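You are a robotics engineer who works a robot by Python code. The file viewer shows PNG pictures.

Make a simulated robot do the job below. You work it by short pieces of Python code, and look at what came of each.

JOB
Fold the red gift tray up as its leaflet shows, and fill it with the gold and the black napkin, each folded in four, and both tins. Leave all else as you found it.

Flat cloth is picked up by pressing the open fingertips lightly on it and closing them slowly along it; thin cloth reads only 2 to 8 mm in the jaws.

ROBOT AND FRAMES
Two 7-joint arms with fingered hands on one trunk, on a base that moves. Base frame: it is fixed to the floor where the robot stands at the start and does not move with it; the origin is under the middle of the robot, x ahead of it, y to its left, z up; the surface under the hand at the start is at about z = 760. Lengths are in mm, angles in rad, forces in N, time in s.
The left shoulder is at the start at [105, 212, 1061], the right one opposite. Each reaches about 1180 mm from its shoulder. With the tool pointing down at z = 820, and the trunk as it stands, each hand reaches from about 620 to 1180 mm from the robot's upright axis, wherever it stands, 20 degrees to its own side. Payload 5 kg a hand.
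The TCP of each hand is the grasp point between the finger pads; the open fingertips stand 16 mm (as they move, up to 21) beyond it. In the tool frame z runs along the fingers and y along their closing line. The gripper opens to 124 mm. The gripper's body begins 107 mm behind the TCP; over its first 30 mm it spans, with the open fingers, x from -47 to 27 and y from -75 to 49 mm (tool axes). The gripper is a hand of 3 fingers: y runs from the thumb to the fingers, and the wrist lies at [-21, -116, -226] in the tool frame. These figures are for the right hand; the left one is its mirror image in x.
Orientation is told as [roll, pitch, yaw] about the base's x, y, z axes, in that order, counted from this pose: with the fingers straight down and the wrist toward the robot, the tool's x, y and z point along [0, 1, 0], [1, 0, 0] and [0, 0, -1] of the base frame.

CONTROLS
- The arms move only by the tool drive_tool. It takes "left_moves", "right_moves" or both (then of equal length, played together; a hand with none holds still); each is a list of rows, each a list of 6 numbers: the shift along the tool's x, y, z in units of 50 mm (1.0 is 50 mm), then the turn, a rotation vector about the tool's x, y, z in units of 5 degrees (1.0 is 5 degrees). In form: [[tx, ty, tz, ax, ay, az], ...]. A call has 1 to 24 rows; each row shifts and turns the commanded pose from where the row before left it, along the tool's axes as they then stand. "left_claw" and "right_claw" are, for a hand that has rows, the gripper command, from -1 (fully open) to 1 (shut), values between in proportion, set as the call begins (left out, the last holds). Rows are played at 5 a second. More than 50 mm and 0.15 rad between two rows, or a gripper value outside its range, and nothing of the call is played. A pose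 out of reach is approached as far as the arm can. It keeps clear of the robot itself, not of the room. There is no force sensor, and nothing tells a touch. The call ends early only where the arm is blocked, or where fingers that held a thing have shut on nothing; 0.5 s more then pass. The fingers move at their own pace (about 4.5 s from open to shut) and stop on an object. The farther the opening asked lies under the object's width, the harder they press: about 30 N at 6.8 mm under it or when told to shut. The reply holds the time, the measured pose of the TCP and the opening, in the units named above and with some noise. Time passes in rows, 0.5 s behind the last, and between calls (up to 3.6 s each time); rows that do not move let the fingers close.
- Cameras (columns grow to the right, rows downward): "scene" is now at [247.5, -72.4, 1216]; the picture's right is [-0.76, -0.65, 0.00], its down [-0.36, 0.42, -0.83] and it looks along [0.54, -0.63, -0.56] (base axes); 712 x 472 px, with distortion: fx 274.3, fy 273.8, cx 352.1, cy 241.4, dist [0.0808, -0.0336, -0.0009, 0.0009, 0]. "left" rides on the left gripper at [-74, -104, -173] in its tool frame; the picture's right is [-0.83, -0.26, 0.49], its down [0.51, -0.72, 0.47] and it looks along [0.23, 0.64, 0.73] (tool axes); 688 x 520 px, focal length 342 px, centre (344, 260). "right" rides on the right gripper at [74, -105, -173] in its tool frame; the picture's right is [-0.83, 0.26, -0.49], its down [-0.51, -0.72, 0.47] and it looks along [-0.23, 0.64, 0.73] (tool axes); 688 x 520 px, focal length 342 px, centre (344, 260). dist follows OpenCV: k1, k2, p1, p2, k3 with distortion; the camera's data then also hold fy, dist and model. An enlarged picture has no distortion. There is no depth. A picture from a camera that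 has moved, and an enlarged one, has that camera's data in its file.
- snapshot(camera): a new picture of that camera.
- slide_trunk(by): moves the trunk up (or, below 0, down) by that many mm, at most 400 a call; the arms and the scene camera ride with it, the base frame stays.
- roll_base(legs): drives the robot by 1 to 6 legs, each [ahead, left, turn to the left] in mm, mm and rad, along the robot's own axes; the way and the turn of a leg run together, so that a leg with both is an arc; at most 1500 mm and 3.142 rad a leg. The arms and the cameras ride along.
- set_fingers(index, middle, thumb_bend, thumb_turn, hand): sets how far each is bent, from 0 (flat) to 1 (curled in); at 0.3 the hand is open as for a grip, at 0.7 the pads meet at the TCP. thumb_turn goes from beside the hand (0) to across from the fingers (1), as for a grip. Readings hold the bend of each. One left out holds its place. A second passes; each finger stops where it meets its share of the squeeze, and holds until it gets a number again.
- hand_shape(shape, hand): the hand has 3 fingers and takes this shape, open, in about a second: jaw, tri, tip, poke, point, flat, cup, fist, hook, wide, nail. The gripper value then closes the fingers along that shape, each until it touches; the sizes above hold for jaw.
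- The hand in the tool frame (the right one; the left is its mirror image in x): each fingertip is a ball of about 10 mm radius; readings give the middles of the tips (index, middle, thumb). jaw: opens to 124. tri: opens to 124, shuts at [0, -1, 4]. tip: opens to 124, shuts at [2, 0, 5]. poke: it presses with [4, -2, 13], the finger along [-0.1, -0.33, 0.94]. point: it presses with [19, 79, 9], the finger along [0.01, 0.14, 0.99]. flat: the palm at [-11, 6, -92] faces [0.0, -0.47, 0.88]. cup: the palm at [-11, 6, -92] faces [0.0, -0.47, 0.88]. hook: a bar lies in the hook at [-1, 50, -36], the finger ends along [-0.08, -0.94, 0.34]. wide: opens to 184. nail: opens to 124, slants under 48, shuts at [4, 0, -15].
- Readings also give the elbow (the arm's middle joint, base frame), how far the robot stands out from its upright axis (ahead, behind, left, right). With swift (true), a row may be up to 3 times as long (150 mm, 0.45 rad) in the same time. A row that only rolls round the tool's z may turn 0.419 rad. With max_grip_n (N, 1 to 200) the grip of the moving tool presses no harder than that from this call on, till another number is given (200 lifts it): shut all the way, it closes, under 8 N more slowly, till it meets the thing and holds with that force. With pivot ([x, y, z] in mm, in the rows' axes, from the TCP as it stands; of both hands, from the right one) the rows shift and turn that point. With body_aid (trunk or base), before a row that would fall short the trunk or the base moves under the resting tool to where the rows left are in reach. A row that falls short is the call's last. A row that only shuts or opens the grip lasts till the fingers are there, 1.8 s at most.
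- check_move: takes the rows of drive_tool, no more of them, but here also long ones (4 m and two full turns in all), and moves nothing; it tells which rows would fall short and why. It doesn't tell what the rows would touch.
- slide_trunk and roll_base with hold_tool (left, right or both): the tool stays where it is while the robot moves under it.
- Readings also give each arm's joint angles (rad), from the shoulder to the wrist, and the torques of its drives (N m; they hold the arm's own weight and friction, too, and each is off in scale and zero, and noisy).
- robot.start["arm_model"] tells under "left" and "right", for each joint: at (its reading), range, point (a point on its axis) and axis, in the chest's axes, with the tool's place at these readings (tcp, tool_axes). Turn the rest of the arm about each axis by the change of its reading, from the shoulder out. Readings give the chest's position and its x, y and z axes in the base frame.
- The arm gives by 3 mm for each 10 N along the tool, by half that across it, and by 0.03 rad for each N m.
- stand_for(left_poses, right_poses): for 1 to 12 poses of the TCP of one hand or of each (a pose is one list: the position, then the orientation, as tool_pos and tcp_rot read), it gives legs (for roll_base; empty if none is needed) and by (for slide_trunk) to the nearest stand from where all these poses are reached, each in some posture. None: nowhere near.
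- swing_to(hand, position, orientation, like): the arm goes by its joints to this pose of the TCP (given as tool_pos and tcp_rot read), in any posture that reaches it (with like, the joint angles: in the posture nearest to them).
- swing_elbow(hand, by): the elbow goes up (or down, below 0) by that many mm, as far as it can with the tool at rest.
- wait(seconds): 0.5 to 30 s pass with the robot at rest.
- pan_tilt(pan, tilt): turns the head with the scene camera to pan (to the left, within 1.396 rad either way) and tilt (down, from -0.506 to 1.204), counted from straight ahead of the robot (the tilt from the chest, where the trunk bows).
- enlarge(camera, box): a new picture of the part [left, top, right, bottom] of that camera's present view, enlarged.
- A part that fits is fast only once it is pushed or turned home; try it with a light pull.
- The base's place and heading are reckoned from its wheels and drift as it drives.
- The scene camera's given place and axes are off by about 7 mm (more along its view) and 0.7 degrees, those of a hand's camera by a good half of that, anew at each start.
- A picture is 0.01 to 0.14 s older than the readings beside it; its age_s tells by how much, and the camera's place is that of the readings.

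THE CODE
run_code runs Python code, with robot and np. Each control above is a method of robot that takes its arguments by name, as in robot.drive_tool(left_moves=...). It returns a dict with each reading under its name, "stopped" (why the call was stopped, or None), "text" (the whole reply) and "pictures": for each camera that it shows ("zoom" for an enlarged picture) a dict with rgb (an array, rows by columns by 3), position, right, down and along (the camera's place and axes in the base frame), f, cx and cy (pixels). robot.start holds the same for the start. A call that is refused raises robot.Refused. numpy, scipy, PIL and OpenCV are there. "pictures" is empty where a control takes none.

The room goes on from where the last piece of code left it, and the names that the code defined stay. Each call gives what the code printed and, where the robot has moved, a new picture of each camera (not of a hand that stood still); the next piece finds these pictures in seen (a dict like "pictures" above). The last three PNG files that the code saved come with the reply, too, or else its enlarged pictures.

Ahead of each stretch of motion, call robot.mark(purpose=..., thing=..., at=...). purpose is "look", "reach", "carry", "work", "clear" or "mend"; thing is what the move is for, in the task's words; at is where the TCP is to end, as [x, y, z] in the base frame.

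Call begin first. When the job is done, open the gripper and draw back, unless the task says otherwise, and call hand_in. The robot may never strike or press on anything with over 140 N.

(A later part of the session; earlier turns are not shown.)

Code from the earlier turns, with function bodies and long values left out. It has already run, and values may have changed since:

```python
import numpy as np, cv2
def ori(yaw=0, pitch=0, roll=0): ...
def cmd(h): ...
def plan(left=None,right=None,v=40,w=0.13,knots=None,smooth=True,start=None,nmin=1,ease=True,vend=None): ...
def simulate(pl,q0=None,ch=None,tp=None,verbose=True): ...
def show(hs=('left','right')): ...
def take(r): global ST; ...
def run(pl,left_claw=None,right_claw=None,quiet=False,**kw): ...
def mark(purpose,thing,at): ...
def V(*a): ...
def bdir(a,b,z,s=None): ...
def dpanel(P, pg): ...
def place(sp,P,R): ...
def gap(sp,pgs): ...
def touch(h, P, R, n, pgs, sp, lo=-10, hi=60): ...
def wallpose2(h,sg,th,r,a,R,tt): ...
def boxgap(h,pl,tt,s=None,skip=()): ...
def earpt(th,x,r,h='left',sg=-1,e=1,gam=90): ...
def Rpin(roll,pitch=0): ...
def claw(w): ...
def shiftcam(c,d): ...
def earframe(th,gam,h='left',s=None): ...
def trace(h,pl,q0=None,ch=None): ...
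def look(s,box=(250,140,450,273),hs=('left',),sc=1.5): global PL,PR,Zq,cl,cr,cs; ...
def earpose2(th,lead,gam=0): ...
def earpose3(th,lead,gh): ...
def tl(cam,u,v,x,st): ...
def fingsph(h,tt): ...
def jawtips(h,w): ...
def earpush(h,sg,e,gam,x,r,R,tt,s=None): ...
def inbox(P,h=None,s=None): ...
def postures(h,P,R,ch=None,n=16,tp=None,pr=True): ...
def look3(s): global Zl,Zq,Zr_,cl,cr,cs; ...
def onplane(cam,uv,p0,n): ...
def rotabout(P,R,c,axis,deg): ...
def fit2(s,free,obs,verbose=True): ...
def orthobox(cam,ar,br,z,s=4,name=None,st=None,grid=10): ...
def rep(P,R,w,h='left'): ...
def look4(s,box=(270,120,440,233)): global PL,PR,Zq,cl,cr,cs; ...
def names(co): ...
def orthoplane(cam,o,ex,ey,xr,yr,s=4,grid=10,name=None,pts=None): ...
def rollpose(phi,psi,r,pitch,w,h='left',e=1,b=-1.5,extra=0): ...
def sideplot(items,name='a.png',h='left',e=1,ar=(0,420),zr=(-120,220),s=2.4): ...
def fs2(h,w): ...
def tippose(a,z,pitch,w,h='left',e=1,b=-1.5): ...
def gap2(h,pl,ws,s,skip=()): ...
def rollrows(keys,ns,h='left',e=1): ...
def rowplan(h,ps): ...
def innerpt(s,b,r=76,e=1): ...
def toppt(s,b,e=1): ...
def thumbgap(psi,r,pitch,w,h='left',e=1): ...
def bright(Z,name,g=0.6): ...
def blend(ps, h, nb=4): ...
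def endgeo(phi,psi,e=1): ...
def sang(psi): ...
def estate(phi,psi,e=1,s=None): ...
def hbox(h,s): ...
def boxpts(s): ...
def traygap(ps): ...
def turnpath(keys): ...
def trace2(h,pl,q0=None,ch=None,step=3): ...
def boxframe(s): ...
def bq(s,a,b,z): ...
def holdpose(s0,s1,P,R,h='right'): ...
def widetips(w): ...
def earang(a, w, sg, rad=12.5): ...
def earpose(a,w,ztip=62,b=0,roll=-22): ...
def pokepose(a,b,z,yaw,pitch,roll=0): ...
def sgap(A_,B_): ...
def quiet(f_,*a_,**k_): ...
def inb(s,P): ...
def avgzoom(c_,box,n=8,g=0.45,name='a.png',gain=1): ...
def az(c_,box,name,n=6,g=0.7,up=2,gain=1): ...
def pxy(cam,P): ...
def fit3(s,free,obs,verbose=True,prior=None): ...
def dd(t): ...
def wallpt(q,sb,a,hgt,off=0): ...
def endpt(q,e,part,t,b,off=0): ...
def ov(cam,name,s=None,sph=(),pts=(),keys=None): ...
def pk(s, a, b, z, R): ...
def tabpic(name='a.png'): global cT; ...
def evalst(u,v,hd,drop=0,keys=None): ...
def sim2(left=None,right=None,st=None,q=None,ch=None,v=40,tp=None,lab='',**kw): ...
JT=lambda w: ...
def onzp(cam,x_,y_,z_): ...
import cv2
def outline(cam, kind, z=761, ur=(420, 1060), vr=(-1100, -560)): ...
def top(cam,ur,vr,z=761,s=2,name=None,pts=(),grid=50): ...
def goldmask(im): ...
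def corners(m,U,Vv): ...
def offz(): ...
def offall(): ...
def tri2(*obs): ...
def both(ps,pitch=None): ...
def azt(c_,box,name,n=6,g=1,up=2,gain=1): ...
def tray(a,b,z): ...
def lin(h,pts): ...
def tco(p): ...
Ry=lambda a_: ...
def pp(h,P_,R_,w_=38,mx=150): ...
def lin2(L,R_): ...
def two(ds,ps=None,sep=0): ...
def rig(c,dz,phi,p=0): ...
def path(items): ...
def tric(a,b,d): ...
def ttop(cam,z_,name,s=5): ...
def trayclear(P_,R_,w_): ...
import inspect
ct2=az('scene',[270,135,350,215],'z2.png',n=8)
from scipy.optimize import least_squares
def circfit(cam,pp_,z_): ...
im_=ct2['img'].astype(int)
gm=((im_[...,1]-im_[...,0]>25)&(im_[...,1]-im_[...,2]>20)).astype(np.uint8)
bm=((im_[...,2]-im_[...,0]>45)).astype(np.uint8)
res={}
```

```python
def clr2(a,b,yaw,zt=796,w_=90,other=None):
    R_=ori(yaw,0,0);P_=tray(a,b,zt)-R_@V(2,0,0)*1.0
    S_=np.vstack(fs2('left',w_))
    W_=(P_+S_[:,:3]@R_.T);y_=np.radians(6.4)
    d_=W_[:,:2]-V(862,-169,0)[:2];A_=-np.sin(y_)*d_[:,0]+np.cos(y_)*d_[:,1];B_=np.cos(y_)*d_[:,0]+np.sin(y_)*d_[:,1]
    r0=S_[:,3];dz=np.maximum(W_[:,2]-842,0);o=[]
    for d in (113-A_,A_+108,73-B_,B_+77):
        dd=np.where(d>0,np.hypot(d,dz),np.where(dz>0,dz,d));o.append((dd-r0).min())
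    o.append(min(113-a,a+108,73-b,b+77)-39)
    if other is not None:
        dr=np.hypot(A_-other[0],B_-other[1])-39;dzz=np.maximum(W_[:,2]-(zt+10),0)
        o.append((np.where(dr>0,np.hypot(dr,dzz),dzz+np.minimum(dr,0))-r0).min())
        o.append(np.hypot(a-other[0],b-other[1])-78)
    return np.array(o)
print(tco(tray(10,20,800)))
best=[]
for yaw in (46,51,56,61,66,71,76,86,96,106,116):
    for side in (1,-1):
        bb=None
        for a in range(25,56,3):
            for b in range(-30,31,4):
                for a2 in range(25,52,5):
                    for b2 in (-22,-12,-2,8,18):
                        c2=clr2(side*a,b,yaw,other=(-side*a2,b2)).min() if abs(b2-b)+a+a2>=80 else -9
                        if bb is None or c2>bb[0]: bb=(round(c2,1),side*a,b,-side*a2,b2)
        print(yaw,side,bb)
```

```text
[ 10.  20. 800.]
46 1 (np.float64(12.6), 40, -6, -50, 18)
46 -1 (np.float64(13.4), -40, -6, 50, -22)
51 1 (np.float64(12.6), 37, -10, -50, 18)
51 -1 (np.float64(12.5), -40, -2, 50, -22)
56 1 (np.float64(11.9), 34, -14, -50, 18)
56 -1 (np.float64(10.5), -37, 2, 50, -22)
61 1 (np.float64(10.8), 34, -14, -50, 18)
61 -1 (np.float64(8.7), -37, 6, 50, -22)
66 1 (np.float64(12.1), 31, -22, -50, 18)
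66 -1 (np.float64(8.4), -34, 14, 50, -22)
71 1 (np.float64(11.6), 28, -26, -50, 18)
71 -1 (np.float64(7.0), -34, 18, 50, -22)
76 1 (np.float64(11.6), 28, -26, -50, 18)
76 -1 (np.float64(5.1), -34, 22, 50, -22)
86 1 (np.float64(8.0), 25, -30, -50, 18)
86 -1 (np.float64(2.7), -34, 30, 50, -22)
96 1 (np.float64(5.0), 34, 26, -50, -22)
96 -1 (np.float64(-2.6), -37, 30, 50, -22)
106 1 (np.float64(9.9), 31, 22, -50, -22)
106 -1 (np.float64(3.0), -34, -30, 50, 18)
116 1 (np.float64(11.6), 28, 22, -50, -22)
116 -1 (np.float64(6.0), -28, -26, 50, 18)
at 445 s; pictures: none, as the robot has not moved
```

```python
GT=V(1000,-515,780);BT=V(823.5,-511,780)
st0={h:cmd(h) for h in ('left','right')}
for ya in (50,65,80):
    print('=== yaw at tins',ya)
    st_,q_=sim2(left=[(V(830,-420,890),ori(ya+10)),(BT+V(0,0,70),ori(ya)),(BT,ori(ya))],st=st0,tp=JT(110),lab='to blue')
    st_,q_=sim2(left=[(BT+V(5,10,90),ori(ya)),(tray(20,-10,890),ori(52)),(tray(45,-12,860),ori(50)),(tray(45,-12,794),ori(50))],st=st_,q=q_,tp=JT(80),lab='blue to tray')
    st_,q_=sim2(left=[(tray(45,-12,880),ori(50)),(GT+V(-15,50,100),ori(ya)),(GT+V(0,0,60),ori(ya)),(GT,ori(ya))],st=st_,q=q_,tp=JT(110),lab='to green')
    st_,q_=sim2(left=[(GT+V(-10,10,90),ori(ya)),(tray(-60,5,890),ori(52)),(tray(-42,-4,860),ori(50)),(tray(-42,-4,794),ori(50))],st=st_,q=q_,tp=JT(80),lab='green to tray')
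```

```text
=== yaw at tins 50
-- to blue
sim left 12 rows {'leaf': -4, 'table': 4, 'wall': 139, 'err': 0, 'dq': 1} q [ 1.49  0.3  -2.02  1.55  0.82 -1.52  2.41] elbow [ 632. -218. 1230.]
sim right 12 rows {'leaf': 514, 'table': 108, 'wall': 195, 'err': 0, 'dq': 0} q [ 1.35  1.25 -1.61  1.48  1.8  -0.55 -0.51] elbow [  342. -1188.  1293.]
between arms 273
-- blue to tray
sim left 16 rows {'leaf': -4, 'table': 4, 'wall': 202, 'err': 0, 'dq': 1} q [ 1.59  0.91 -2.12  1.65  0.67 -1.13  2.11] elbow [ 500.   33. 1297.]
sim right 16 rows {'leaf': 514, 'table': 109, 'wall': 208, 'err': 0, 'dq': 0} q [ 1.35  1.25 -1.61  1.48  1.8  -0.55 -0.51] elbow [  342. -1188.  1293.]
between arms 273
-- to green
sim left 16 rows {'leaf': 6, 'table': 4, 'wall': 41, 'err': 0, 'dq': 1} q [ 1.47  0.1  -1.97  0.93  0.93 -1.28  2.04] elbow [ 640. -311. 1220.]
sim right 16 rows {'leaf': 514, 'table': 109, 'wall': 195, 'err': 0, 'dq': 0} q [ 1.35  1.25 -1.61  1.48  1.8  -0.55 -0.51] elbow [  342. -1188.  1293.]
between arms 273
-- green to tray
sim left 14 rows {'leaf': 23, 'table': 4, 'wall': 51, 'err': 0, 'dq': 1} q [ 1.58  0.77 -2.1   1.63  0.71 -1.22  2.17] elbow [ 544.  -15. 1286.]
sim right 14 rows {'leaf': 514, 'table': 109, 'wall': 208, 'err': 0, 'dq': 0} q [ 1.35  1.25 -1.61  1.48  1.8  -0.55 -0.51] elbow [  342. -1188.  1293.]
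between arms 273
=== yaw at tins 65
-- to blue
sim left 12 rows {'leaf': 0, 'table': 4, 'wall': 139, 'err': 0, 'dq': 1} q [ 1.46  0.25 -1.97  1.46  0.94 -1.61  2.56] elbow [ 633. -239. 1220.]
sim right 12 rows {'leaf': 514, 'table': 108, 'wall': 195, 'err': 0, 'dq': 0} q [ 1.35  1.25 -1.61  1.48  1.8  -0.55 -0.51] elbow [  342. -1188.  1293.]
between arms 273
-- blue to tray
sim left 16 rows {'leaf': 0, 'table': 4, 'wall': 203, 'err': 0, 'dq': 1} q [ 1.59  0.91 -2.13  1.65  0.67 -1.13  2.11] elbow [ 500.   33. 1297.]
sim right 16 rows {'leaf': 514, 'table': 109, 'wall': 208, 'err': 0, 'dq': 0} q [ 1.35  1.25 -1.61  1.48  1.8  -0.55 -0.51] elbow [  342. -1188.  1293.]
between arms 273
-- to green
sim left 17 rows {'leaf': 6, 'table': 4, 'wall': 51, 'err': 0, 'dq': 1} q [ 1.44  0.02 -1.94  0.76  1.01 -1.39  2.15] elbow [ 635. -352. 1208.]
sim right 17 rows {'leaf': 514, 'table': 109, 'wall': 195, 'err': 0, 'dq': 0} q [ 1.35  1.25 -1.61  1.48  1.8  -0.55 -0.51] elbow [  342. -1188.  1293.]
between arms 273
-- green to tray
sim left 14 rows {'leaf': 23, 'table': 4, 'wall': 51, 'err': 0, 'dq': 1} q [ 1.58  0.77 -2.11  1.63  0.71 -1.22  2.17] elbow [ 545.  -16. 1287.]
sim right 14 rows {'leaf': 514, 'table': 109, 'wall': 208, 'err': 0, 'dq': 0} q [ 1.35  1.25 -1.61  1.48  1.8  -0.55 -0.51] elbow [  342. -1188.  1293.]
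between arms 273
=== yaw at tins 80
-- to blue
sim left 12 rows {'leaf': 4, 'table': 4, 'wall': 139, 'err': 0, 'dq': 1} q [ 1.44  0.21 -1.93  1.36  1.05 -1.69  2.71] elbow [ 632. -258. 1210.]
sim right 12 rows {'leaf': 514, 'table': 108, 'wall': 195, 'err': 0, 'dq': 0} q [ 1.35  1.25 -1.61  1.48  1.8  -0.55 -0.51] elbow [  342. -1188.  1293.]
between arms 273
-- blue to tray
sim left 16 rows {'leaf': 4, 'table': 4, 'wall': 189, 'err': 0, 'dq': 1} q [ 1.59  0.9  -2.13  1.65  0.67 -1.13  2.11] elbow [ 501.   33. 1298.]
sim right 16 rows {'leaf': 514, 'table': 109, 'wall': 208, 'err': 0, 'dq': 0} q [ 1.35  1.25 -1.61  1.48  1.8  -0.55 -0.51] elbow [  342. -1188.  1293.]
between arms 273
-- to green
sim left 17 rows {'leaf': 6, 'table': 4, 'wall': 17, 'err': 0, 'dq': 2} q [ 1.4  -0.1  -1.91  0.51  1.1  -1.48  2.22] elbow [ 622. -408. 1194.]
sim right 17 rows {'leaf': 514, 'table': 109, 'wall': 195, 'err': 0, 'dq': 0} q [ 1.35  1.25 -1.61  1.48  1.8  -0.55 -0.51] elbow [  342. -1188.  1293.]
between arms 268
-- green to tray
sim left 14 rows {'leaf': 23, 'table': 4, 'wall': 17, 'err': 0, 'dq': 2} q [ 1.59  0.76 -2.11  1.63  0.72 -1.22  2.18] elbow [ 546.  -16. 1289.]
sim right 14 rows {'leaf': 514, 'table': 109, 'wall': 208, 'err': 0, 'dq': 0} q [ 1.35  1.25 -1.61  1.48  1.8  -0.55 -0.51] elbow [  342. -1188.  1293.]
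between arms 268
at 445 s; pictures: none, as the robot has not moved
```

```python
import io,contextlib
def simq(**kw):
    f_=io.StringIO()
    with contextlib.redirect_stdout(f_): o=sim2(**kw)
    ls=[l for l in f_.getvalue().split('\n') if l.startswith('sim '+('left' if kw.get('left') else 'right')) or l.startswith('between')]
    print('   ',kw.get('lab'),' | '.join(ls));return o
for ya,ro in ((50,-10),(50,-18),(70,-10),(70,-18),(90,-10),(90,-18),(70,10)):
    print('left',ya,ro)
    simq(left=[(V(835,-420,890),ori(ya+10,0,ro)),(BT+V(0,0,70),ori(ya,0,ro)),(BT,ori(ya,0,ro))],st=st0,tp=JT(110),lab='to blue')
for ya in (30,50,70):
    print('right',ya)
    st_,q_=simq(right=[(BT+V(0,-60,100),ori(ya)),(BT+V(0,0,60),ori(ya)),(BT,ori(ya))],st=st0,tp=JT(110),lab='to blue')
    st_,q_=simq(right=[(BT+V(5,10,90),ori(ya)),(tray(20,-10,890),ori(52)),(tray(45,-12,860),ori(50)),(tray(45,-12,794),ori(50))],st=st_,q=q_,tp=JT(80),lab='blue to tray')
    st_,q_=simq(right=[(tray(45,-12,880),ori(50)),(GT+V(-15,50,100),ori(ya)),(GT+V(0,0,60),ori(ya)),(GT,ori(ya))],st=st_,q=q_,tp=JT(110),lab='to green')
    st_,q_=simq(right=[(GT+V(-10,10,90),ori(ya)),(tray(-60,5,890),ori(52)),(tray(-42,-4,860),ori(50)),(tray(-42,-4,794),ori(50))],st=st_,q=q_,tp=JT(80),lab='green to tray')
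```

```text
left 50 -10
    to blue sim left 12 rows {'leaf': -27, 'table': 1, 'wall': 139, 'err': 0, 'dq': 1} q [ 1.47  0.36 -2.03  1.64  0.66 -1.45  2.56] elbow [ 623. -189. 1226.] | between arms 273
left 50 -18
    to blue sim left 12 rows {'leaf': -53, 'table': -1, 'wall': 139, 'err': 0, 'dq': 1} q [ 1.45  0.4  -2.04  1.7   0.52 -1.41  2.69] elbow [ 614. -170. 1219.] | between arms 273
left 70 -10
    to blue sim left 12 rows {'leaf': -15, 'table': 1, 'wall': 139, 'err': 0, 'dq': 1} q [ 1.45  0.28 -1.98  1.53  0.83 -1.6   2.78] elbow [ 628. -225. 1214.] | between arms 273
left 70 -18
    to blue sim left 12 rows {'leaf': -32, 'table': -1, 'wall': 139, 'err': 0, 'dq': 1} q [ 1.43  0.31 -2.    1.6   0.7  -1.59  2.91] elbow [ 623. -212. 1208.] | between arms 273
left 90 -10
    to blue sim left 12 rows {'leaf': -24, 'table': 1, 'wall': 139, 'err': 5, 'dq': 1} q [ 1.34  0.24 -1.79  1.39  0.89 -1.79  2.93] elbow [ 614. -246. 1169.] | between arms 273
left 90 -18
    to blue sim left 12 rows {'leaf': -55, 'table': -1, 'wall': 139, 'err': 22, 'dq': 2} q [ 1.22  0.27 -1.67  1.46  0.64 -1.86  2.97] elbow [ 588. -231. 1126.] | between arms 273
left 70 10
    to blue sim left 12 rows {'leaf': 13, 'table': 3, 'wall': 138, 'err': 0, 'dq': 1} q [ 1.45  0.18 -1.95  1.29  1.1  -1.7   2.44] elbow [ 636. -272. 1216.] | between arms 273
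right 30
    to blue sim right 17 rows {'leaf': -23, 'table': 4, 'wall': 196, 'err': 0, 'dq': 2} q [ 1.21  0.53 -1.62  1.64  0.55 -0.82  0.91] elbow [ 541. -962. 1143.] | between arms 179
    blue to tray sim right 16 rows {'leaf': -23, 'table': 4, 'wall': 195, 'err': 0, 'dq': 1} q [ 1.27 -0.25 -1.66  0.83  0.94 -0.68  0.42] elbow [ 581. -597. 1154.] | between arms -73
    to green sim right 17 rows {'leaf': -21, 'table': 4, 'wall': 25, 'err': 0, 'dq': 1} q [ 1.3   0.31 -1.59  1.05  0.99 -0.62  0.44] elbow [ 596. -860. 1164.] | between arms -85
    green to tray sim right 14 rows {'leaf': -11, 'table': 4, 'wall': 38, 'err': 0, 'dq': 1} q [ 1.29 -0.06 -1.66  1.03  0.93 -0.68  0.43] elbow [ 603. -685. 1153.] | between arms -80
right 50
    to blue sim right 17 rows {'leaf': 21, 'table': 4, 'wall': 196, 'err': 0, 'dq': 1} q [ 1.28  0.54 -1.69  1.57  0.9  -0.61  0.39] elbow [ 553. -966. 1168.] | between arms 173
    blue to tray sim right 16 rows {'leaf': -20, 'table': 4, 'wall': 196, 'err': 0, 'dq': 1} q [ 1.27 -0.25 -1.67  0.83  0.94 -0.68  0.42] elbow [ 582. -596. 1155.] | between arms -78
    to green sim right 16 rows {'leaf': -20, 'table': 4, 'wall': 35, 'err': 0, 'dq': 1} q [ 1.28  0.28 -1.51  0.93  1.45 -0.62 -0.33] elbow [ 596. -849. 1157.] | between arms -94
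    green to tray sim right 14 rows {'leaf': -12, 'table': 4, 'wall': 45, 'err': 0, 'dq': 1} q [ 1.29 -0.06 -1.66  1.03  0.93 -0.68  0.43] elbow [ 602. -685. 1153.] | between arms -80
right 70
    to blue sim right 17 rows {'leaf': 68, 'table': 4, 'wall': 196, 'err': 0, 'dq': 1} q [ 1.32  0.52 -1.72  1.46  1.44 -0.56 -0.34] elbow [ 566. -956. 1183.] | between arms 171
    blue to tray sim right 16 rows {'leaf': -16, 'table': 4, 'wall': 196, 'err': 0, 'dq': 2} q [ 1.3  -0.25 -1.71  0.83  0.98 -0.66  0.44] elbow [ 585. -596. 1163.] | between arms -83
    to green sim right 17 rows {'leaf': -16, 'table': 4, 'wall': 52, 'err': 0, 'dq': 1} q [ 1.27  0.19 -1.39  0.71  1.76 -0.83 -1.  ] elbow [ 601. -807. 1151.] | between arms -98
    green to tray sim right 14 rows {'leaf': -8, 'table': 4, 'wall': 56, 'err': 0, 'dq': 2} q [ 1.31 -0.06 -1.7   1.03  0.95 -0.67  0.45] elbow [ 606. -684. 1160.] | between arms -80
at 445 s; pictures: none, as the robot has not moved
```

```python
for ya,pi_,ro in ((70,0,16),(80,0,10),(80,0,16),(90,0,10),(90,0,16),(100,0,12),(90,4,12),(90,-4,12),(80,0,22)):
    print('left',ya,pi_,ro)
    simq(left=[(V(850,-420,890),ori(ya+5,pi_,ro)),(BT+V(0,0,70),ori(ya,pi_,ro)),(BT,ori(ya,pi_,ro))],st=st0,tp=JT(110),lab='to blue')
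print(ori(90,0,12).round(2),ori(90,4,0).round(2))
```

```text
left 70 0 16
    to blue sim left 12 rows {'leaf': 18, 'table': 2, 'wall': 131, 'err': 0, 'dq': 1} q [ 1.45  0.14 -1.94  1.2   1.16 -1.74  2.33] elbow [ 636. -291. 1213.] | between arms 273
left 80 0 10
    to blue sim left 12 rows {'leaf': 17, 'table': 3, 'wall': 126, 'err': 0, 'dq': 1} q [ 1.44  0.17 -1.91  1.22  1.17 -1.74  2.54] elbow [ 634. -281. 1208.] | between arms 273
left 80 0 16
    to blue sim left 12 rows {'leaf': 24, 'table': 2, 'wall': 111, 'err': 0, 'dq': 1} q [ 1.43  0.13 -1.9   1.13  1.23 -1.78  2.43] elbow [ 634. -299. 1206.] | between arms 273
left 90 0 10
    to blue sim left 12 rows {'leaf': 22, 'table': 3, 'wall': 109, 'err': 0, 'dq': 1} q [ 1.42  0.15 -1.87  1.15  1.24 -1.78  2.64] elbow [ 632. -289. 1202.] | between arms 273
left 90 0 16
    to blue sim left 12 rows {'leaf': 27, 'table': 2, 'wall': 93, 'err': 0, 'dq': 1} q [ 1.41  0.12 -1.87  1.05  1.31 -1.81  2.52] elbow [ 632. -305. 1199.] | between arms 273
left 100 0 12
    to blue sim left 12 rows {'leaf': 27, 'table': 2, 'wall': 88, 'err': 0, 'dq': 1} q [ 1.4   0.13 -1.84  1.05  1.34 -1.81  2.7 ] elbow [ 630. -299. 1195.] | between arms 273
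left 90 4 12
    to blue sim left 12 rows {'leaf': 20, 'table': 1, 'wall': 104, 'err': 0, 'dq': 1} q [ 1.42  0.1  -1.9   1.08  1.25 -1.83  2.59] elbow [ 632. -312. 1199.] | between arms 273
left 90 -4 12
    to blue sim left 12 rows {'leaf': 28, 'table': -2, 'wall': 103, 'err': 0, 'dq': 1} q [ 1.42  0.18 -1.85  1.16  1.28 -1.74  2.6 ] elbow [ 632. -276. 1202.] | between arms 273
left 80 0 22
    to blue sim left 12 rows {'leaf': 27, 'table': 1, 'wall': 97, 'err': 0, 'dq': 1} q [ 1.42  0.08 -1.91  1.01  1.29 -1.82  2.31] elbow [ 633. -320. 1201.] | between arms 273
[[-0.98  0.   -0.21]
 [ 0.    1.    0.  ]
 [ 0.21  0.   -0.98]] [[-1.    0.    0.  ]
 [ 0.    1.    0.07]
 [ 0.    0.07 -1.  ]]
at 445 s; pictures: none, as the robot has not moved
```

```python
def clr3(a,b,yaw,ro,zt=796,w_=90,other=None):
    R_=ori(yaw,0,ro);P_=tray(a,b,zt)-R_@V(2,0,7)+V(0,0,-7)
    S_=np.vstack(fs2('left',w_))
    W_=(P_+S_[:,:3]@R_.T);y_=np.radians(6.4)
    d_=W_[:,:2]-V(862,-169,0)[:2];A_=-np.sin(y_)*d_[:,0]+np.cos(y_)*d_[:,1];B_=np.cos(y_)*d_[:,0]+np.sin(y_)*d_[:,1]
    r0=S_[:,3];dz=np.maximum(W_[:,2]-842,0);o=[]
    for d in (113-A_,A_+108,73-B_,B_+77):
        dd=np.where(d>0,np.hypot(d,dz),np.where(dz>0,dz,d));o.append((dd-r0).min())
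    o.append(min(113-a,a+108,73-b,b+77)-39)
    if other is not None:
        dr=np.hypot(A_-other[0],B_-other[1])-39;dzz=np.maximum(W_[:,2]-(zt+10),0)
        o.append((np.where(dr>0,np.hypot(dr,dzz),dzz+np.minimum(dr,0))-r0).min())
        o.append(np.hypot(a-other[0],b-other[1])-78)
    return np.array(o).round(0)
for yaw in (40,48,56,64):
    print(yaw,[clr3(46,b,yaw,12).tolist() for b in (-18,-10)])
print()
for yaw in (42,50,58):
  for ro in (0,8):
    print(yaw,ro,[clr3(a,b,yaw,ro,other=(46,-16)).tolist() for a,b in ((-43,-2),(-43,-8))])
for yaw in (48,56):
    st_,q_=simq(left=[(V(850,-420,890),ori(88,0,12)),(BT+V(0,0,70),ori(85,0,12)),(BT,ori(85,0,12))],st=st0,tp=JT(110),lab='to blue')
    st_,q_=simq(left=[(BT+V(5,10,90),ori(85,0,12)),(tray(20,-10,890),ori(yaw+3,0,12))],st=st_,q=q_,tp=JT(80),lab='blue to tray')
    st_,q_=simq(left=[(tray(46,-16,860),ori(yaw,0,12)),(tray(46,-16,794),ori(yaw,0,12))],st=st_,q=q_,tp=JT(80),lab='blue down')
```

```text
40 [[15.0, 98.0, 20.0, 1.0, 20.0], [15.0, 98.0, 12.0, 9.0, 28.0]]
48 [[9.0, 93.0, 22.0, 7.0, 20.0], [9.0, 93.0, 14.0, 15.0, 28.0]]
56 [[4.0, 89.0, 25.0, 13.0, 20.0], [4.0, 89.0, 17.0, 21.0, 28.0]]
64 [[0.0, 85.0, 30.0, 21.0, 20.0], [0.0, 85.0, 22.0, 29.0, 28.0]]

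42 0 [[98.0, 16.0, 9.0, 15.0, 26.0, 18.0, 12.0], [98.0, 16.0, 15.0, 9.0, 26.0, 14.0, 11.0]]
42 8 [[101.0, 11.0, 6.0, 17.0, 26.0, 19.0, 12.0], [101.0, 11.0, 12.0, 11.0, 26.0, 15.0, 11.0]]
50 0 [[93.0, 10.0, 13.0, 21.0, 26.0, 10.0, 12.0], [93.0, 10.0, 19.0, 15.0, 26.0, 5.0, 11.0]]
50 8 [[95.0, 6.0, 9.0, 23.0, 26.0, 11.0, 12.0], [95.0, 6.0, 15.0, 17.0, 26.0, 7.0, 11.0]]
58 0 [[89.0, 5.0, 18.0, 27.0, 26.0, 2.0, 12.0], [89.0, 5.0, 24.0, 21.0, 26.0, -3.0, 11.0]]
58 8 [[91.0, 1.0, 13.0, 30.0, 26.0, 4.0, 12.0], [91.0, 1.0, 19.0, 24.0, 26.0, -0.0, 11.0]]
    to blue sim left 12 rows {'leaf': 22, 'table': 2, 'wall': 116, 'err': 0, 'dq': 1} q [ 1.43  0.15 -1.89  1.16  1.23 -1.77  2.55] elbow [ 633. -290. 1204.] | between arms 273
    blue to tray sim left 13 rows {'leaf': 22, 'table': 2, 'wall': 143, 'err': 0, 'dq': 1} q [ 1.72  0.85 -2.08  1.68  0.88 -1.42  1.91] elbow [ 527.   13. 1339.] | between arms 273
    blue down sim left 5 rows {'leaf': 26, 'table': 16, 'wall': 187, 'err': 0, 'dq': 1} q [ 1.6   0.83 -2.13  1.58  0.78 -1.27  1.93] elbow [ 527.    6. 1295.] | between arms 273
    to blue sim left 12 rows {'leaf': 22, 'table': 2, 'wall': 116, 'err': 0, 'dq': 1} q [ 1.43  0.15 -1.89  1.16  1.23 -1.77  2.55] elbow [ 633. -290. 1204.] | between arms 273
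    blue to tray sim left 13 rows {'leaf': 22, 'table': 2, 'wall': 143, 'err': 0, 'dq': 1} q [ 1.7   0.82 -2.05  1.64  0.94 -1.49  1.99] elbow [ 534.    5. 1333.] | between arms 273
    blue down sim left 5 rows {'leaf': 26, 'table': 16, 'wall': 184, 'err': 0, 'dq': 1} q [ 1.58  0.8  -2.09  1.54  0.85 -1.34  2.  ] elbow [ 534.   -3. 1288.] | between arms 273
at 445 s; pictures: none, as the robot has not moved
```

```python
Rb=ori(85,0,12)
BTc=V(823.5,-511,783)-np.r_[(Rb@V(3,0,8))[:2],0]
print(BTc)
mark("reach","blue tin",BTc)
pl=plan(left=[(V(848,-400,900),ori(89,0,9)),(BTc+V(3,8,75),Rb),(BTc+V(0,0,55),Rb)],v=32)
simulate(pl,tp=JT(108))
run(pl,left_claw=claw(108))
cb=azt('left',[230,200,560,500],'z1.png')
```

```text
[ 828.08024055 -511.40071912  783.        ]
sim left 13 rows {'leaf': 61, 'table': 60, 'wall': 123, 'err': 0, 'dq': 1} q [ 1.49  0.18 -1.86  1.24  1.27 -1.84  2.56] elbow [ 642. -274. 1236.]
between arms 273
left tcp [ 827.7 -510.9  838.4] off cmd [-0.4  0.5  0.4] [ 0.1 -0.1  0.2] w 108.8 jaw bend [0.35, 0.35, 0.35, 0.98]
   tips [[841.3, -447.8, 832.1], [816.4, -446.8, 836.9], [821.6, -573.8, 834.8]] tool [[-9.4, 64.0, 4.6], [15.9, 62.9, 5.0], [0.1, -63.2, 3.6]]
   q [1.52, 0.17, -1.91, 1.24, 1.31, -1.8, 2.58] tq [49.2, -4.4, 18.2, 4.0, -1.0, -0.9, 0.3] elbow [ 646. -279. 1248.] {'leaf': 67, 'table': 61, 'wall': 142}
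t 448.6 between arms 273 stopped None
at 449 s; pictures: scene, left, z1.png
```

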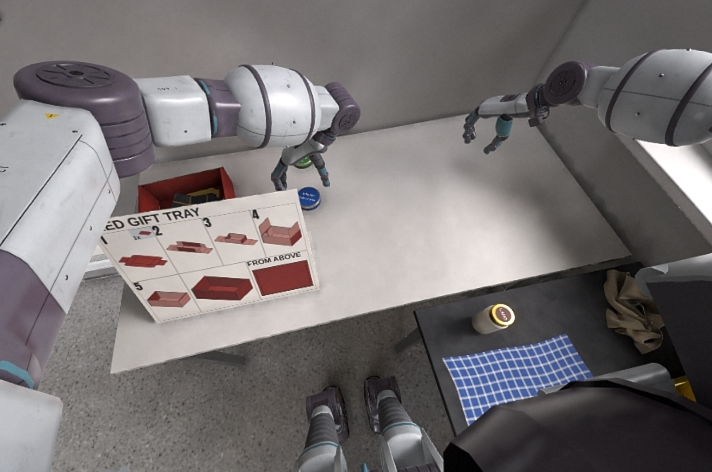

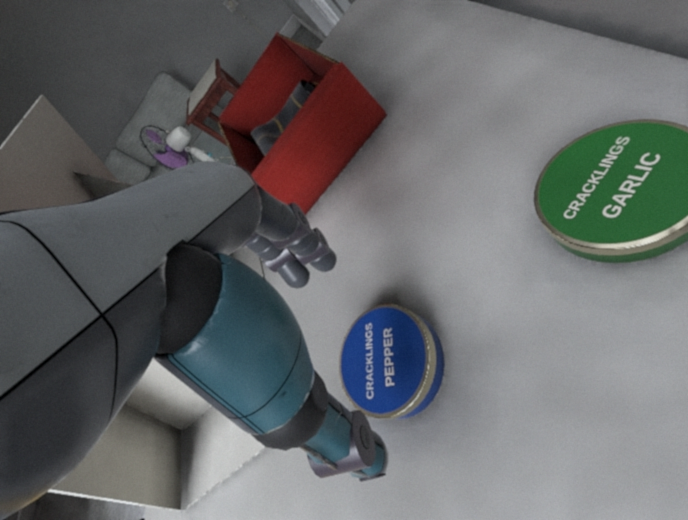

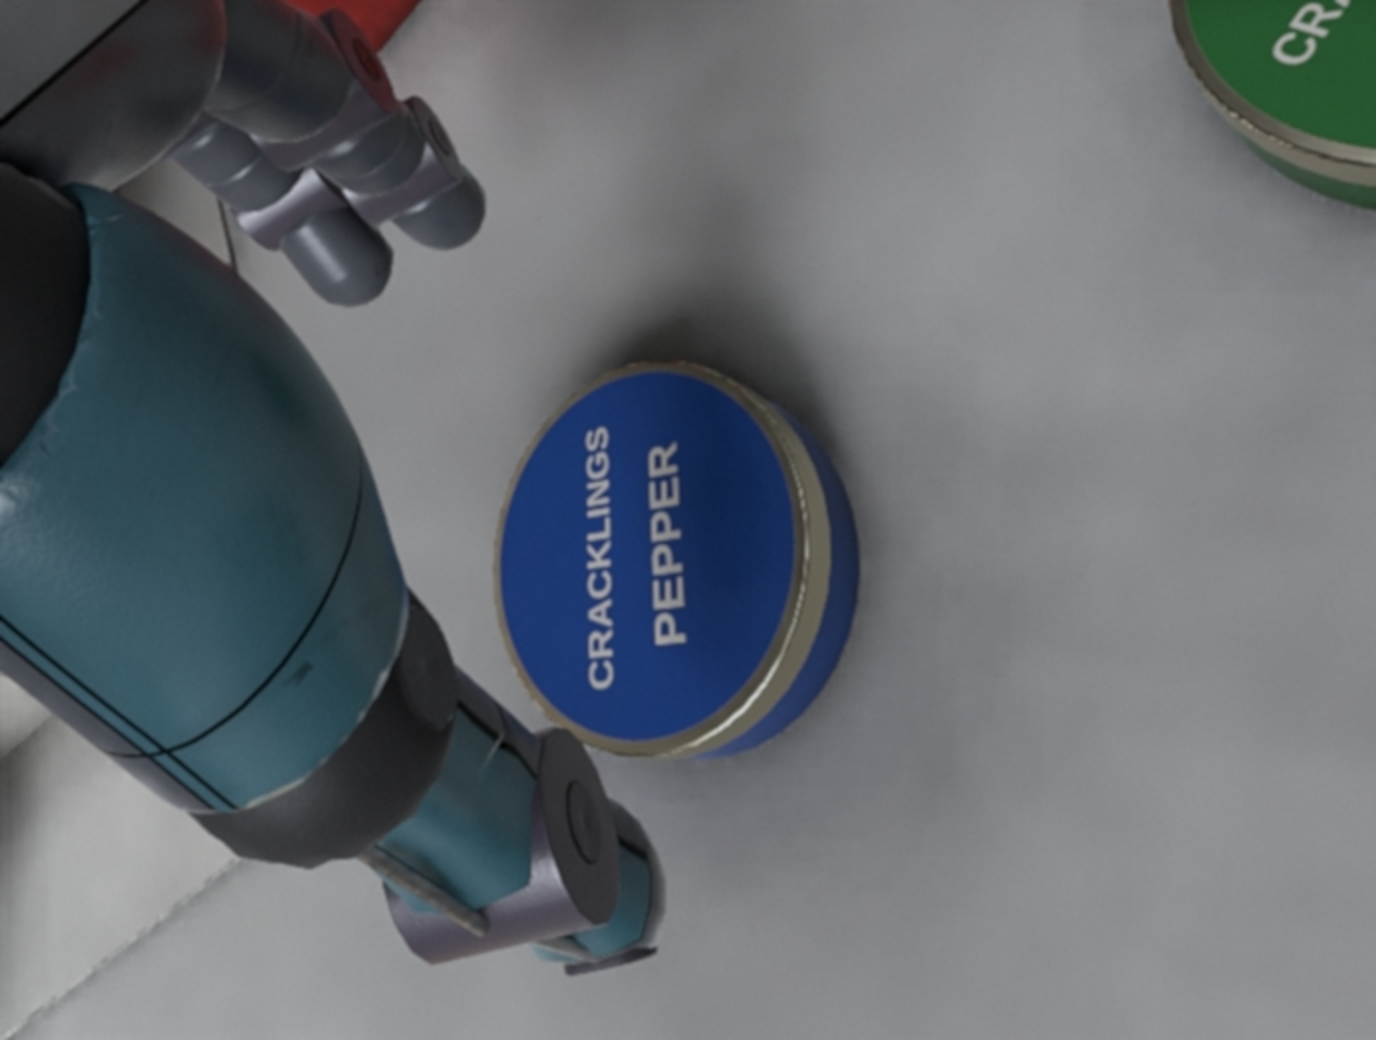

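```python
cg=azt('left',[500,90,688,290],'z2.png')
def labfit(cam,kind,zs=(780,785,790)):
    im_=cam['img'].astype(int)
    m_=((im_[...,2]-im_[...,0]>40) if kind=='blue' else ((im_[...,1]-im_[...,0]>18)&(im_[...,1]-im_[...,2]>14))).astype(np.uint8)
    m_=cv2.morphologyEx(m_,cv2.MORPH_OPEN,np.ones((5,5)))
    cs,_=cv2.findContours(m_,cv2.RETR_EXTERNAL,cv2.CHAIN_APPROX_NONE)
    cs=sorted(cs,key=cv2.contourArea,reverse=True)
    lab=cs[0][:,0,:];lab=lab[(lab[:,0]<im_.shape[1]-4)&(lab[:,0]>3)&(lab[:,1]>3)&(lab[:,1]<im_.shape[0]-4)]
    for z_ in zs: print(kind,z_,circfit(cam,lab[::6],z_))
cb2=azt('left',[335,290,460,430],'z3.png')
labfit(cb2,'blue');labfit(cg,'green')
print('blue bottom',[onzp(cb,a,b,760).round(1) for a,b in ((860,570),(838,670),(775,738))])
```

```text
blue 780 (array([ 822.6, -511.8,   37.7]), np.float64(0.21))
blue 785 (array([ 825.1, -514.4,   36.8]), np.float64(0.2))
blue 790 (array([ 827.7, -517.1,   35.9]), np.float64(0.2))
green 780 (array([1003.8, -515.5,   38.1]), np.float64(0.19))
green 785 (array([1002.1, -518.1,   37.2]), np.float64(0.19))
green 790 (array([1000.4, -520.7,   36.3]), np.float64(0.19))
blue bottom [array([ 856.4, -535.9,  760. ]), array([ 841.9, -549.3,  760. ]), array([ 823. , -553.1,  760. ])]
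at 449 s; pictures: z2.png, z3.png
```

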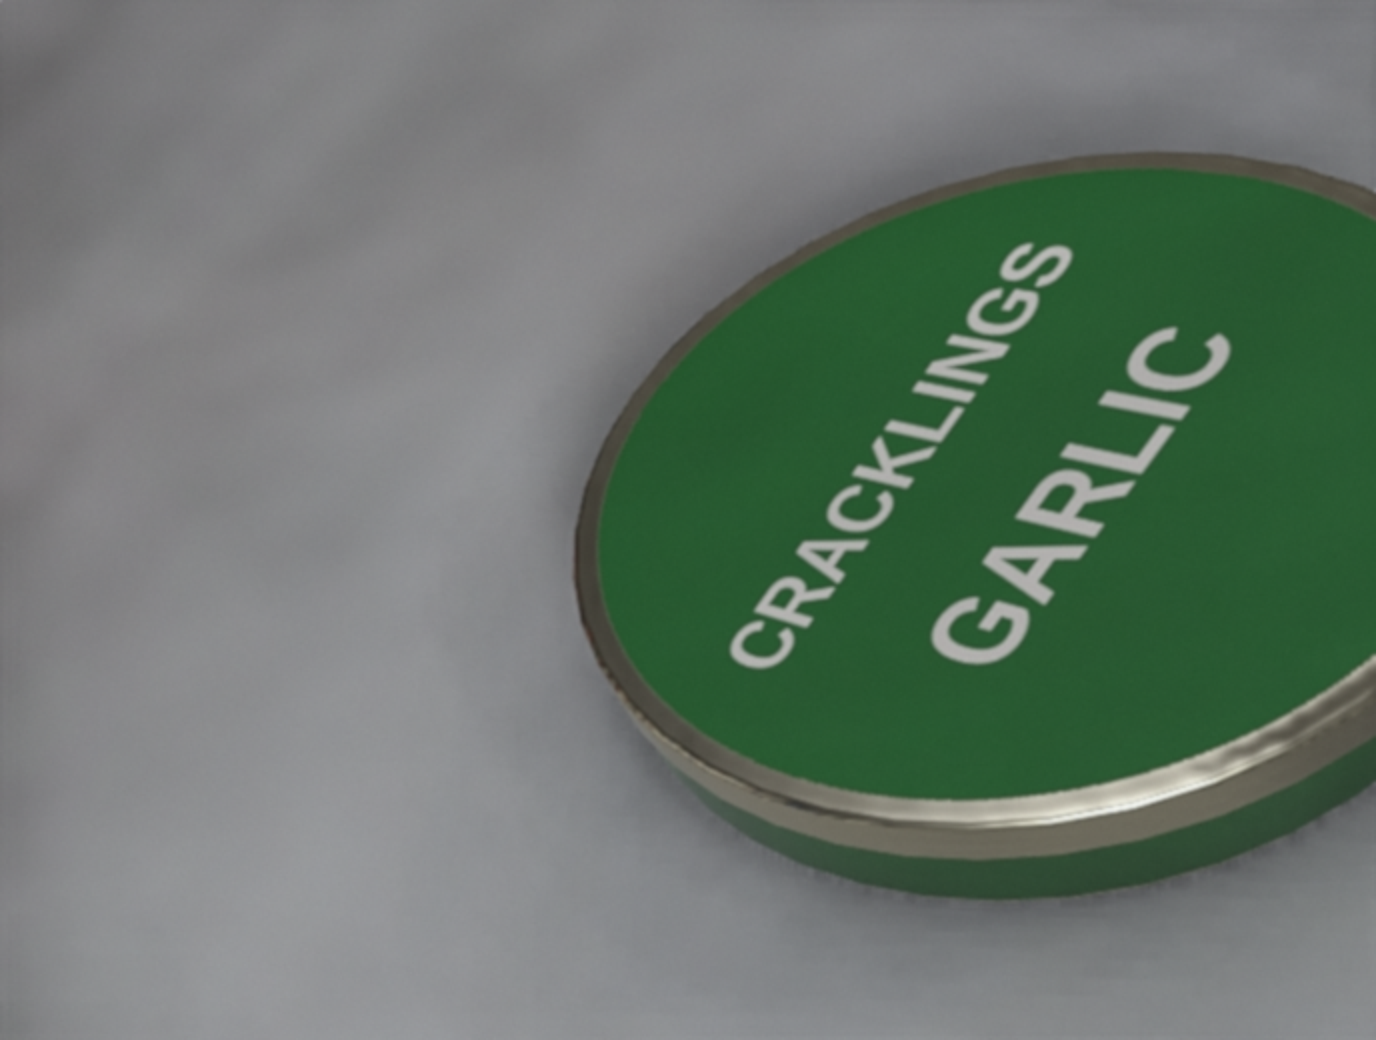

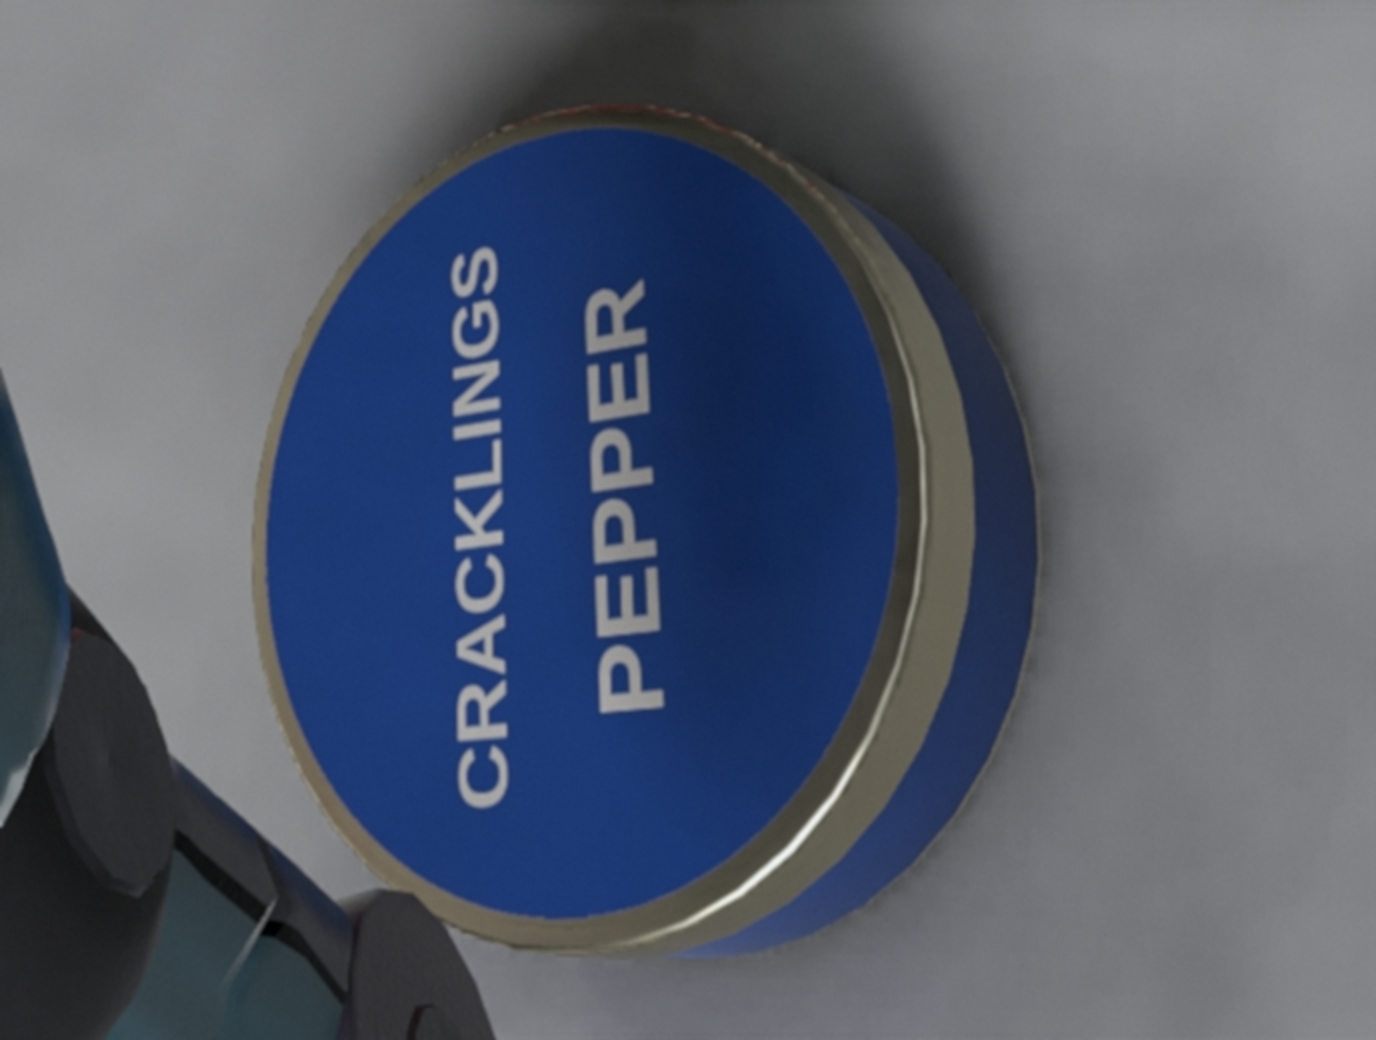

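```python
BTc=V(825,-514.2,779.5)-np.r_[(Rb@V(3,0,5))[:2],0]
mark("reach","blue tin",BTc)
pl=plan(left=[(BTc+V(0,0,25),Rb),(BTc,Rb)],v=16)
simulate(pl,tp=JT(100))
run(pl,left_claw=claw(100),quiet=True)
show(('left',))
```

```text
sim left 6 rows {'leaf': 28, 'table': 2, 'wall': 141, 'err': 0, 'dq': 0} q [ 1.45  0.12 -1.94  1.13  1.28 -1.74  2.54] elbow [ 637. -301. 1214.]
between arms 273
left tcp [ 828.7 -514.   780.5] off cmd [-0.3  0.5  1. ] [ 0.1 -0.1  0.1] w 101.2 jaw bend [0.38, 0.38, 0.37, 0.98]
   tips [[841.0, -456.3, 774.6], [816.9, -452.8, 779.2], [822.7, -574.1, 776.9]] tool [[-8.4, 58.5, 4.4], [16.3, 60.0, 4.9], [0.1, -60.4, 3.6]]
   q [1.45, 0.12, -1.94, 1.13, 1.28, -1.74, 2.55] tq [47.8, -4.8, 17.1, 4.6, -1.0, -0.9, 0.3] elbow [ 638. -301. 1215.] {'leaf': 28, 'table': 3, 'wall': 141}
t 450.3 between arms 273 stopped None
at 450 s; pictures: scene, left
```

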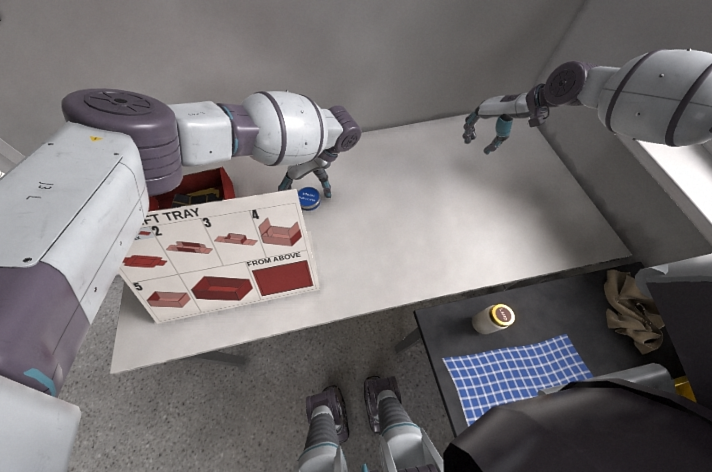

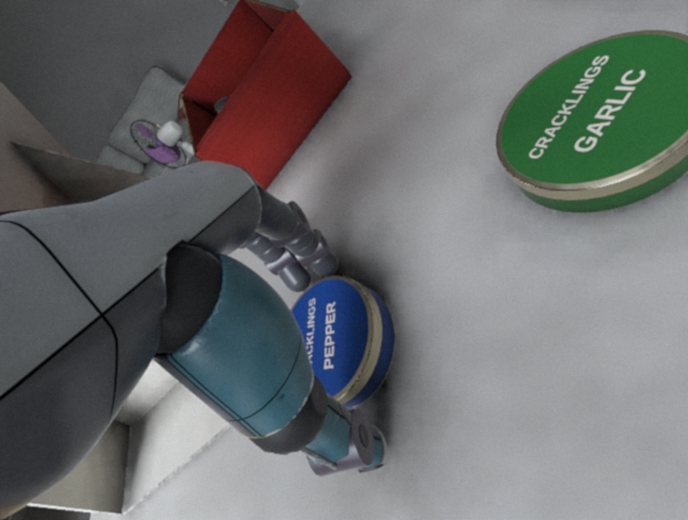

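```python
r_c=take(robot.drive_tool(left_moves=[[0]*6],left_claw=claw(55),max_grip_n=20))
show(('left',))
```

```text
left tcp [ 828.5 -513.7  780.2] off cmd [-0.5  0.9  0.7] [ 0.1 -0.1  0.1] w 70.4 jaw bend [0.48, 0.47, 0.47, 0.99]
   tips [[840.4, -469.8, 774.5], [815.7, -468.2, 779.0], [823.1, -560.8, 775.6]] tool [[-9.1, 44.7, 4.0], [16.0, 44.2, 4.7], [0.4, -47.4, 4.7]]
   q [1.45, 0.12, -1.94, 1.13, 1.28, -1.74, 2.55] tq [47.4, -6.2, 17.2, 4.0, -1.0, -1.0, 0.2] elbow [ 638. -301. 1215.] {'leaf': 28, 'table': 3, 'wall': 141}
t 451.8 between arms 273 stopped None
at 452 s; pictures: scene, left
```

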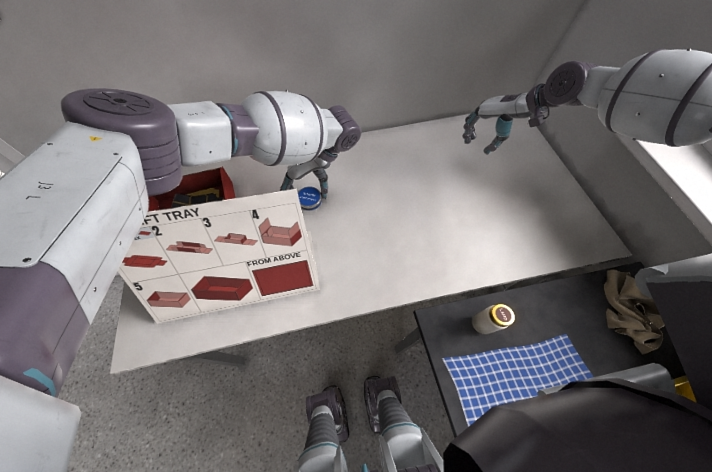

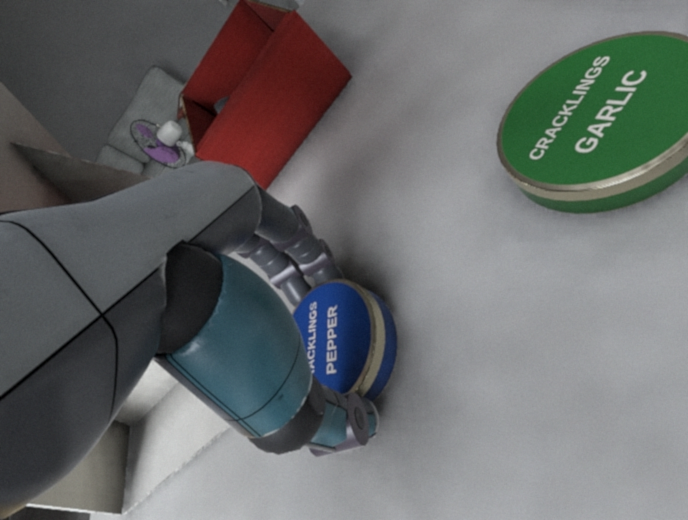

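```python
Rp=ori(48,0,12)
def tinpose(a,b,z_,R_): return tray(a,b,z_)-np.r_[(R_@V(2,-1.5,7))[:2],0]
mark("carry","blue tin",tinpose(43,-12,795,Rp))
pts_=[(BTc+V(2,6,50),Rb),(V(838,-400,893),ori(74,0,12)),(tinpose(10,-12,893,Rp),ori(51,0,12)),(tinpose(43,-12,868,Rp),Rp)]
pl=plan(left=pts_,v=32)
simulate(pl,tp=JT(72))
print([np.round(tco(p_[0])).tolist() for p_ in pl['left']])
```

```text
sim left 16 rows {'leaf': 28, 'table': 2, 'wall': 139, 'err': 0, 'dq': 1} q [ 1.74  0.86 -2.16  1.67  0.86 -1.32  1.89] elbow [ 523.   17. 1343.]
between arms 273
[[-340.0, -71.0, 780.0], [-339.0, -71.0, 797.0], [-335.0, -69.0, 827.0], [-318.0, -65.0, 853.0], [-293.0, -61.0, 872.0], [-265.0, -56.0, 885.0], [-234.0, -51.0, 893.0], [-203.0, -45.0, 893.0], [-172.0, -39.0, 893.0], [-141.0, -33.0, 893.0], [-110.0, -28.0, 893.0], [-78.0, -22.0, 893.0], [-47.0, -16.0, 893.0], [-16.0, -12.0, 893.0], [15.0, -8.0, 891.0], [32.0, -8.0, 877.0], [41.0, -9.0, 868.0]]
at 452 s; pictures: none, as the robot has not moved
```

```python
run(pl)
cl3=azt('left',[230,180,560,480],'z1.png')
```

```text
left tcp [ 847.6 -127.9  868.6] off cmd [-1.2  0.9  0.6] [-0.2  0.1  0.3] w 70.0 jaw bend [0.48, 0.47, 0.47, 1.0]
   tips [[883.3, -99.9, 862.7], [864.6, -83.8, 867.2], [815.0, -162.4, 864.2]] tool [[-9.1, 44.7, 4.0], [16.0, 44.2, 4.7], [0.4, -47.4, 4.7]]
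   q [1.74, 0.86, -2.16, 1.67, 0.86, -1.33, 1.89] tq [41.0, -3.2, 19.6, 2.8, -1.6, -0.5, 0.2] elbow [ 521.   18. 1343.] {'leaf': 72, 'table': 92, 'wall': 188}
t 455.5 between arms 273 stopped None
at 456 s; pictures: scene, left, z1.png
```

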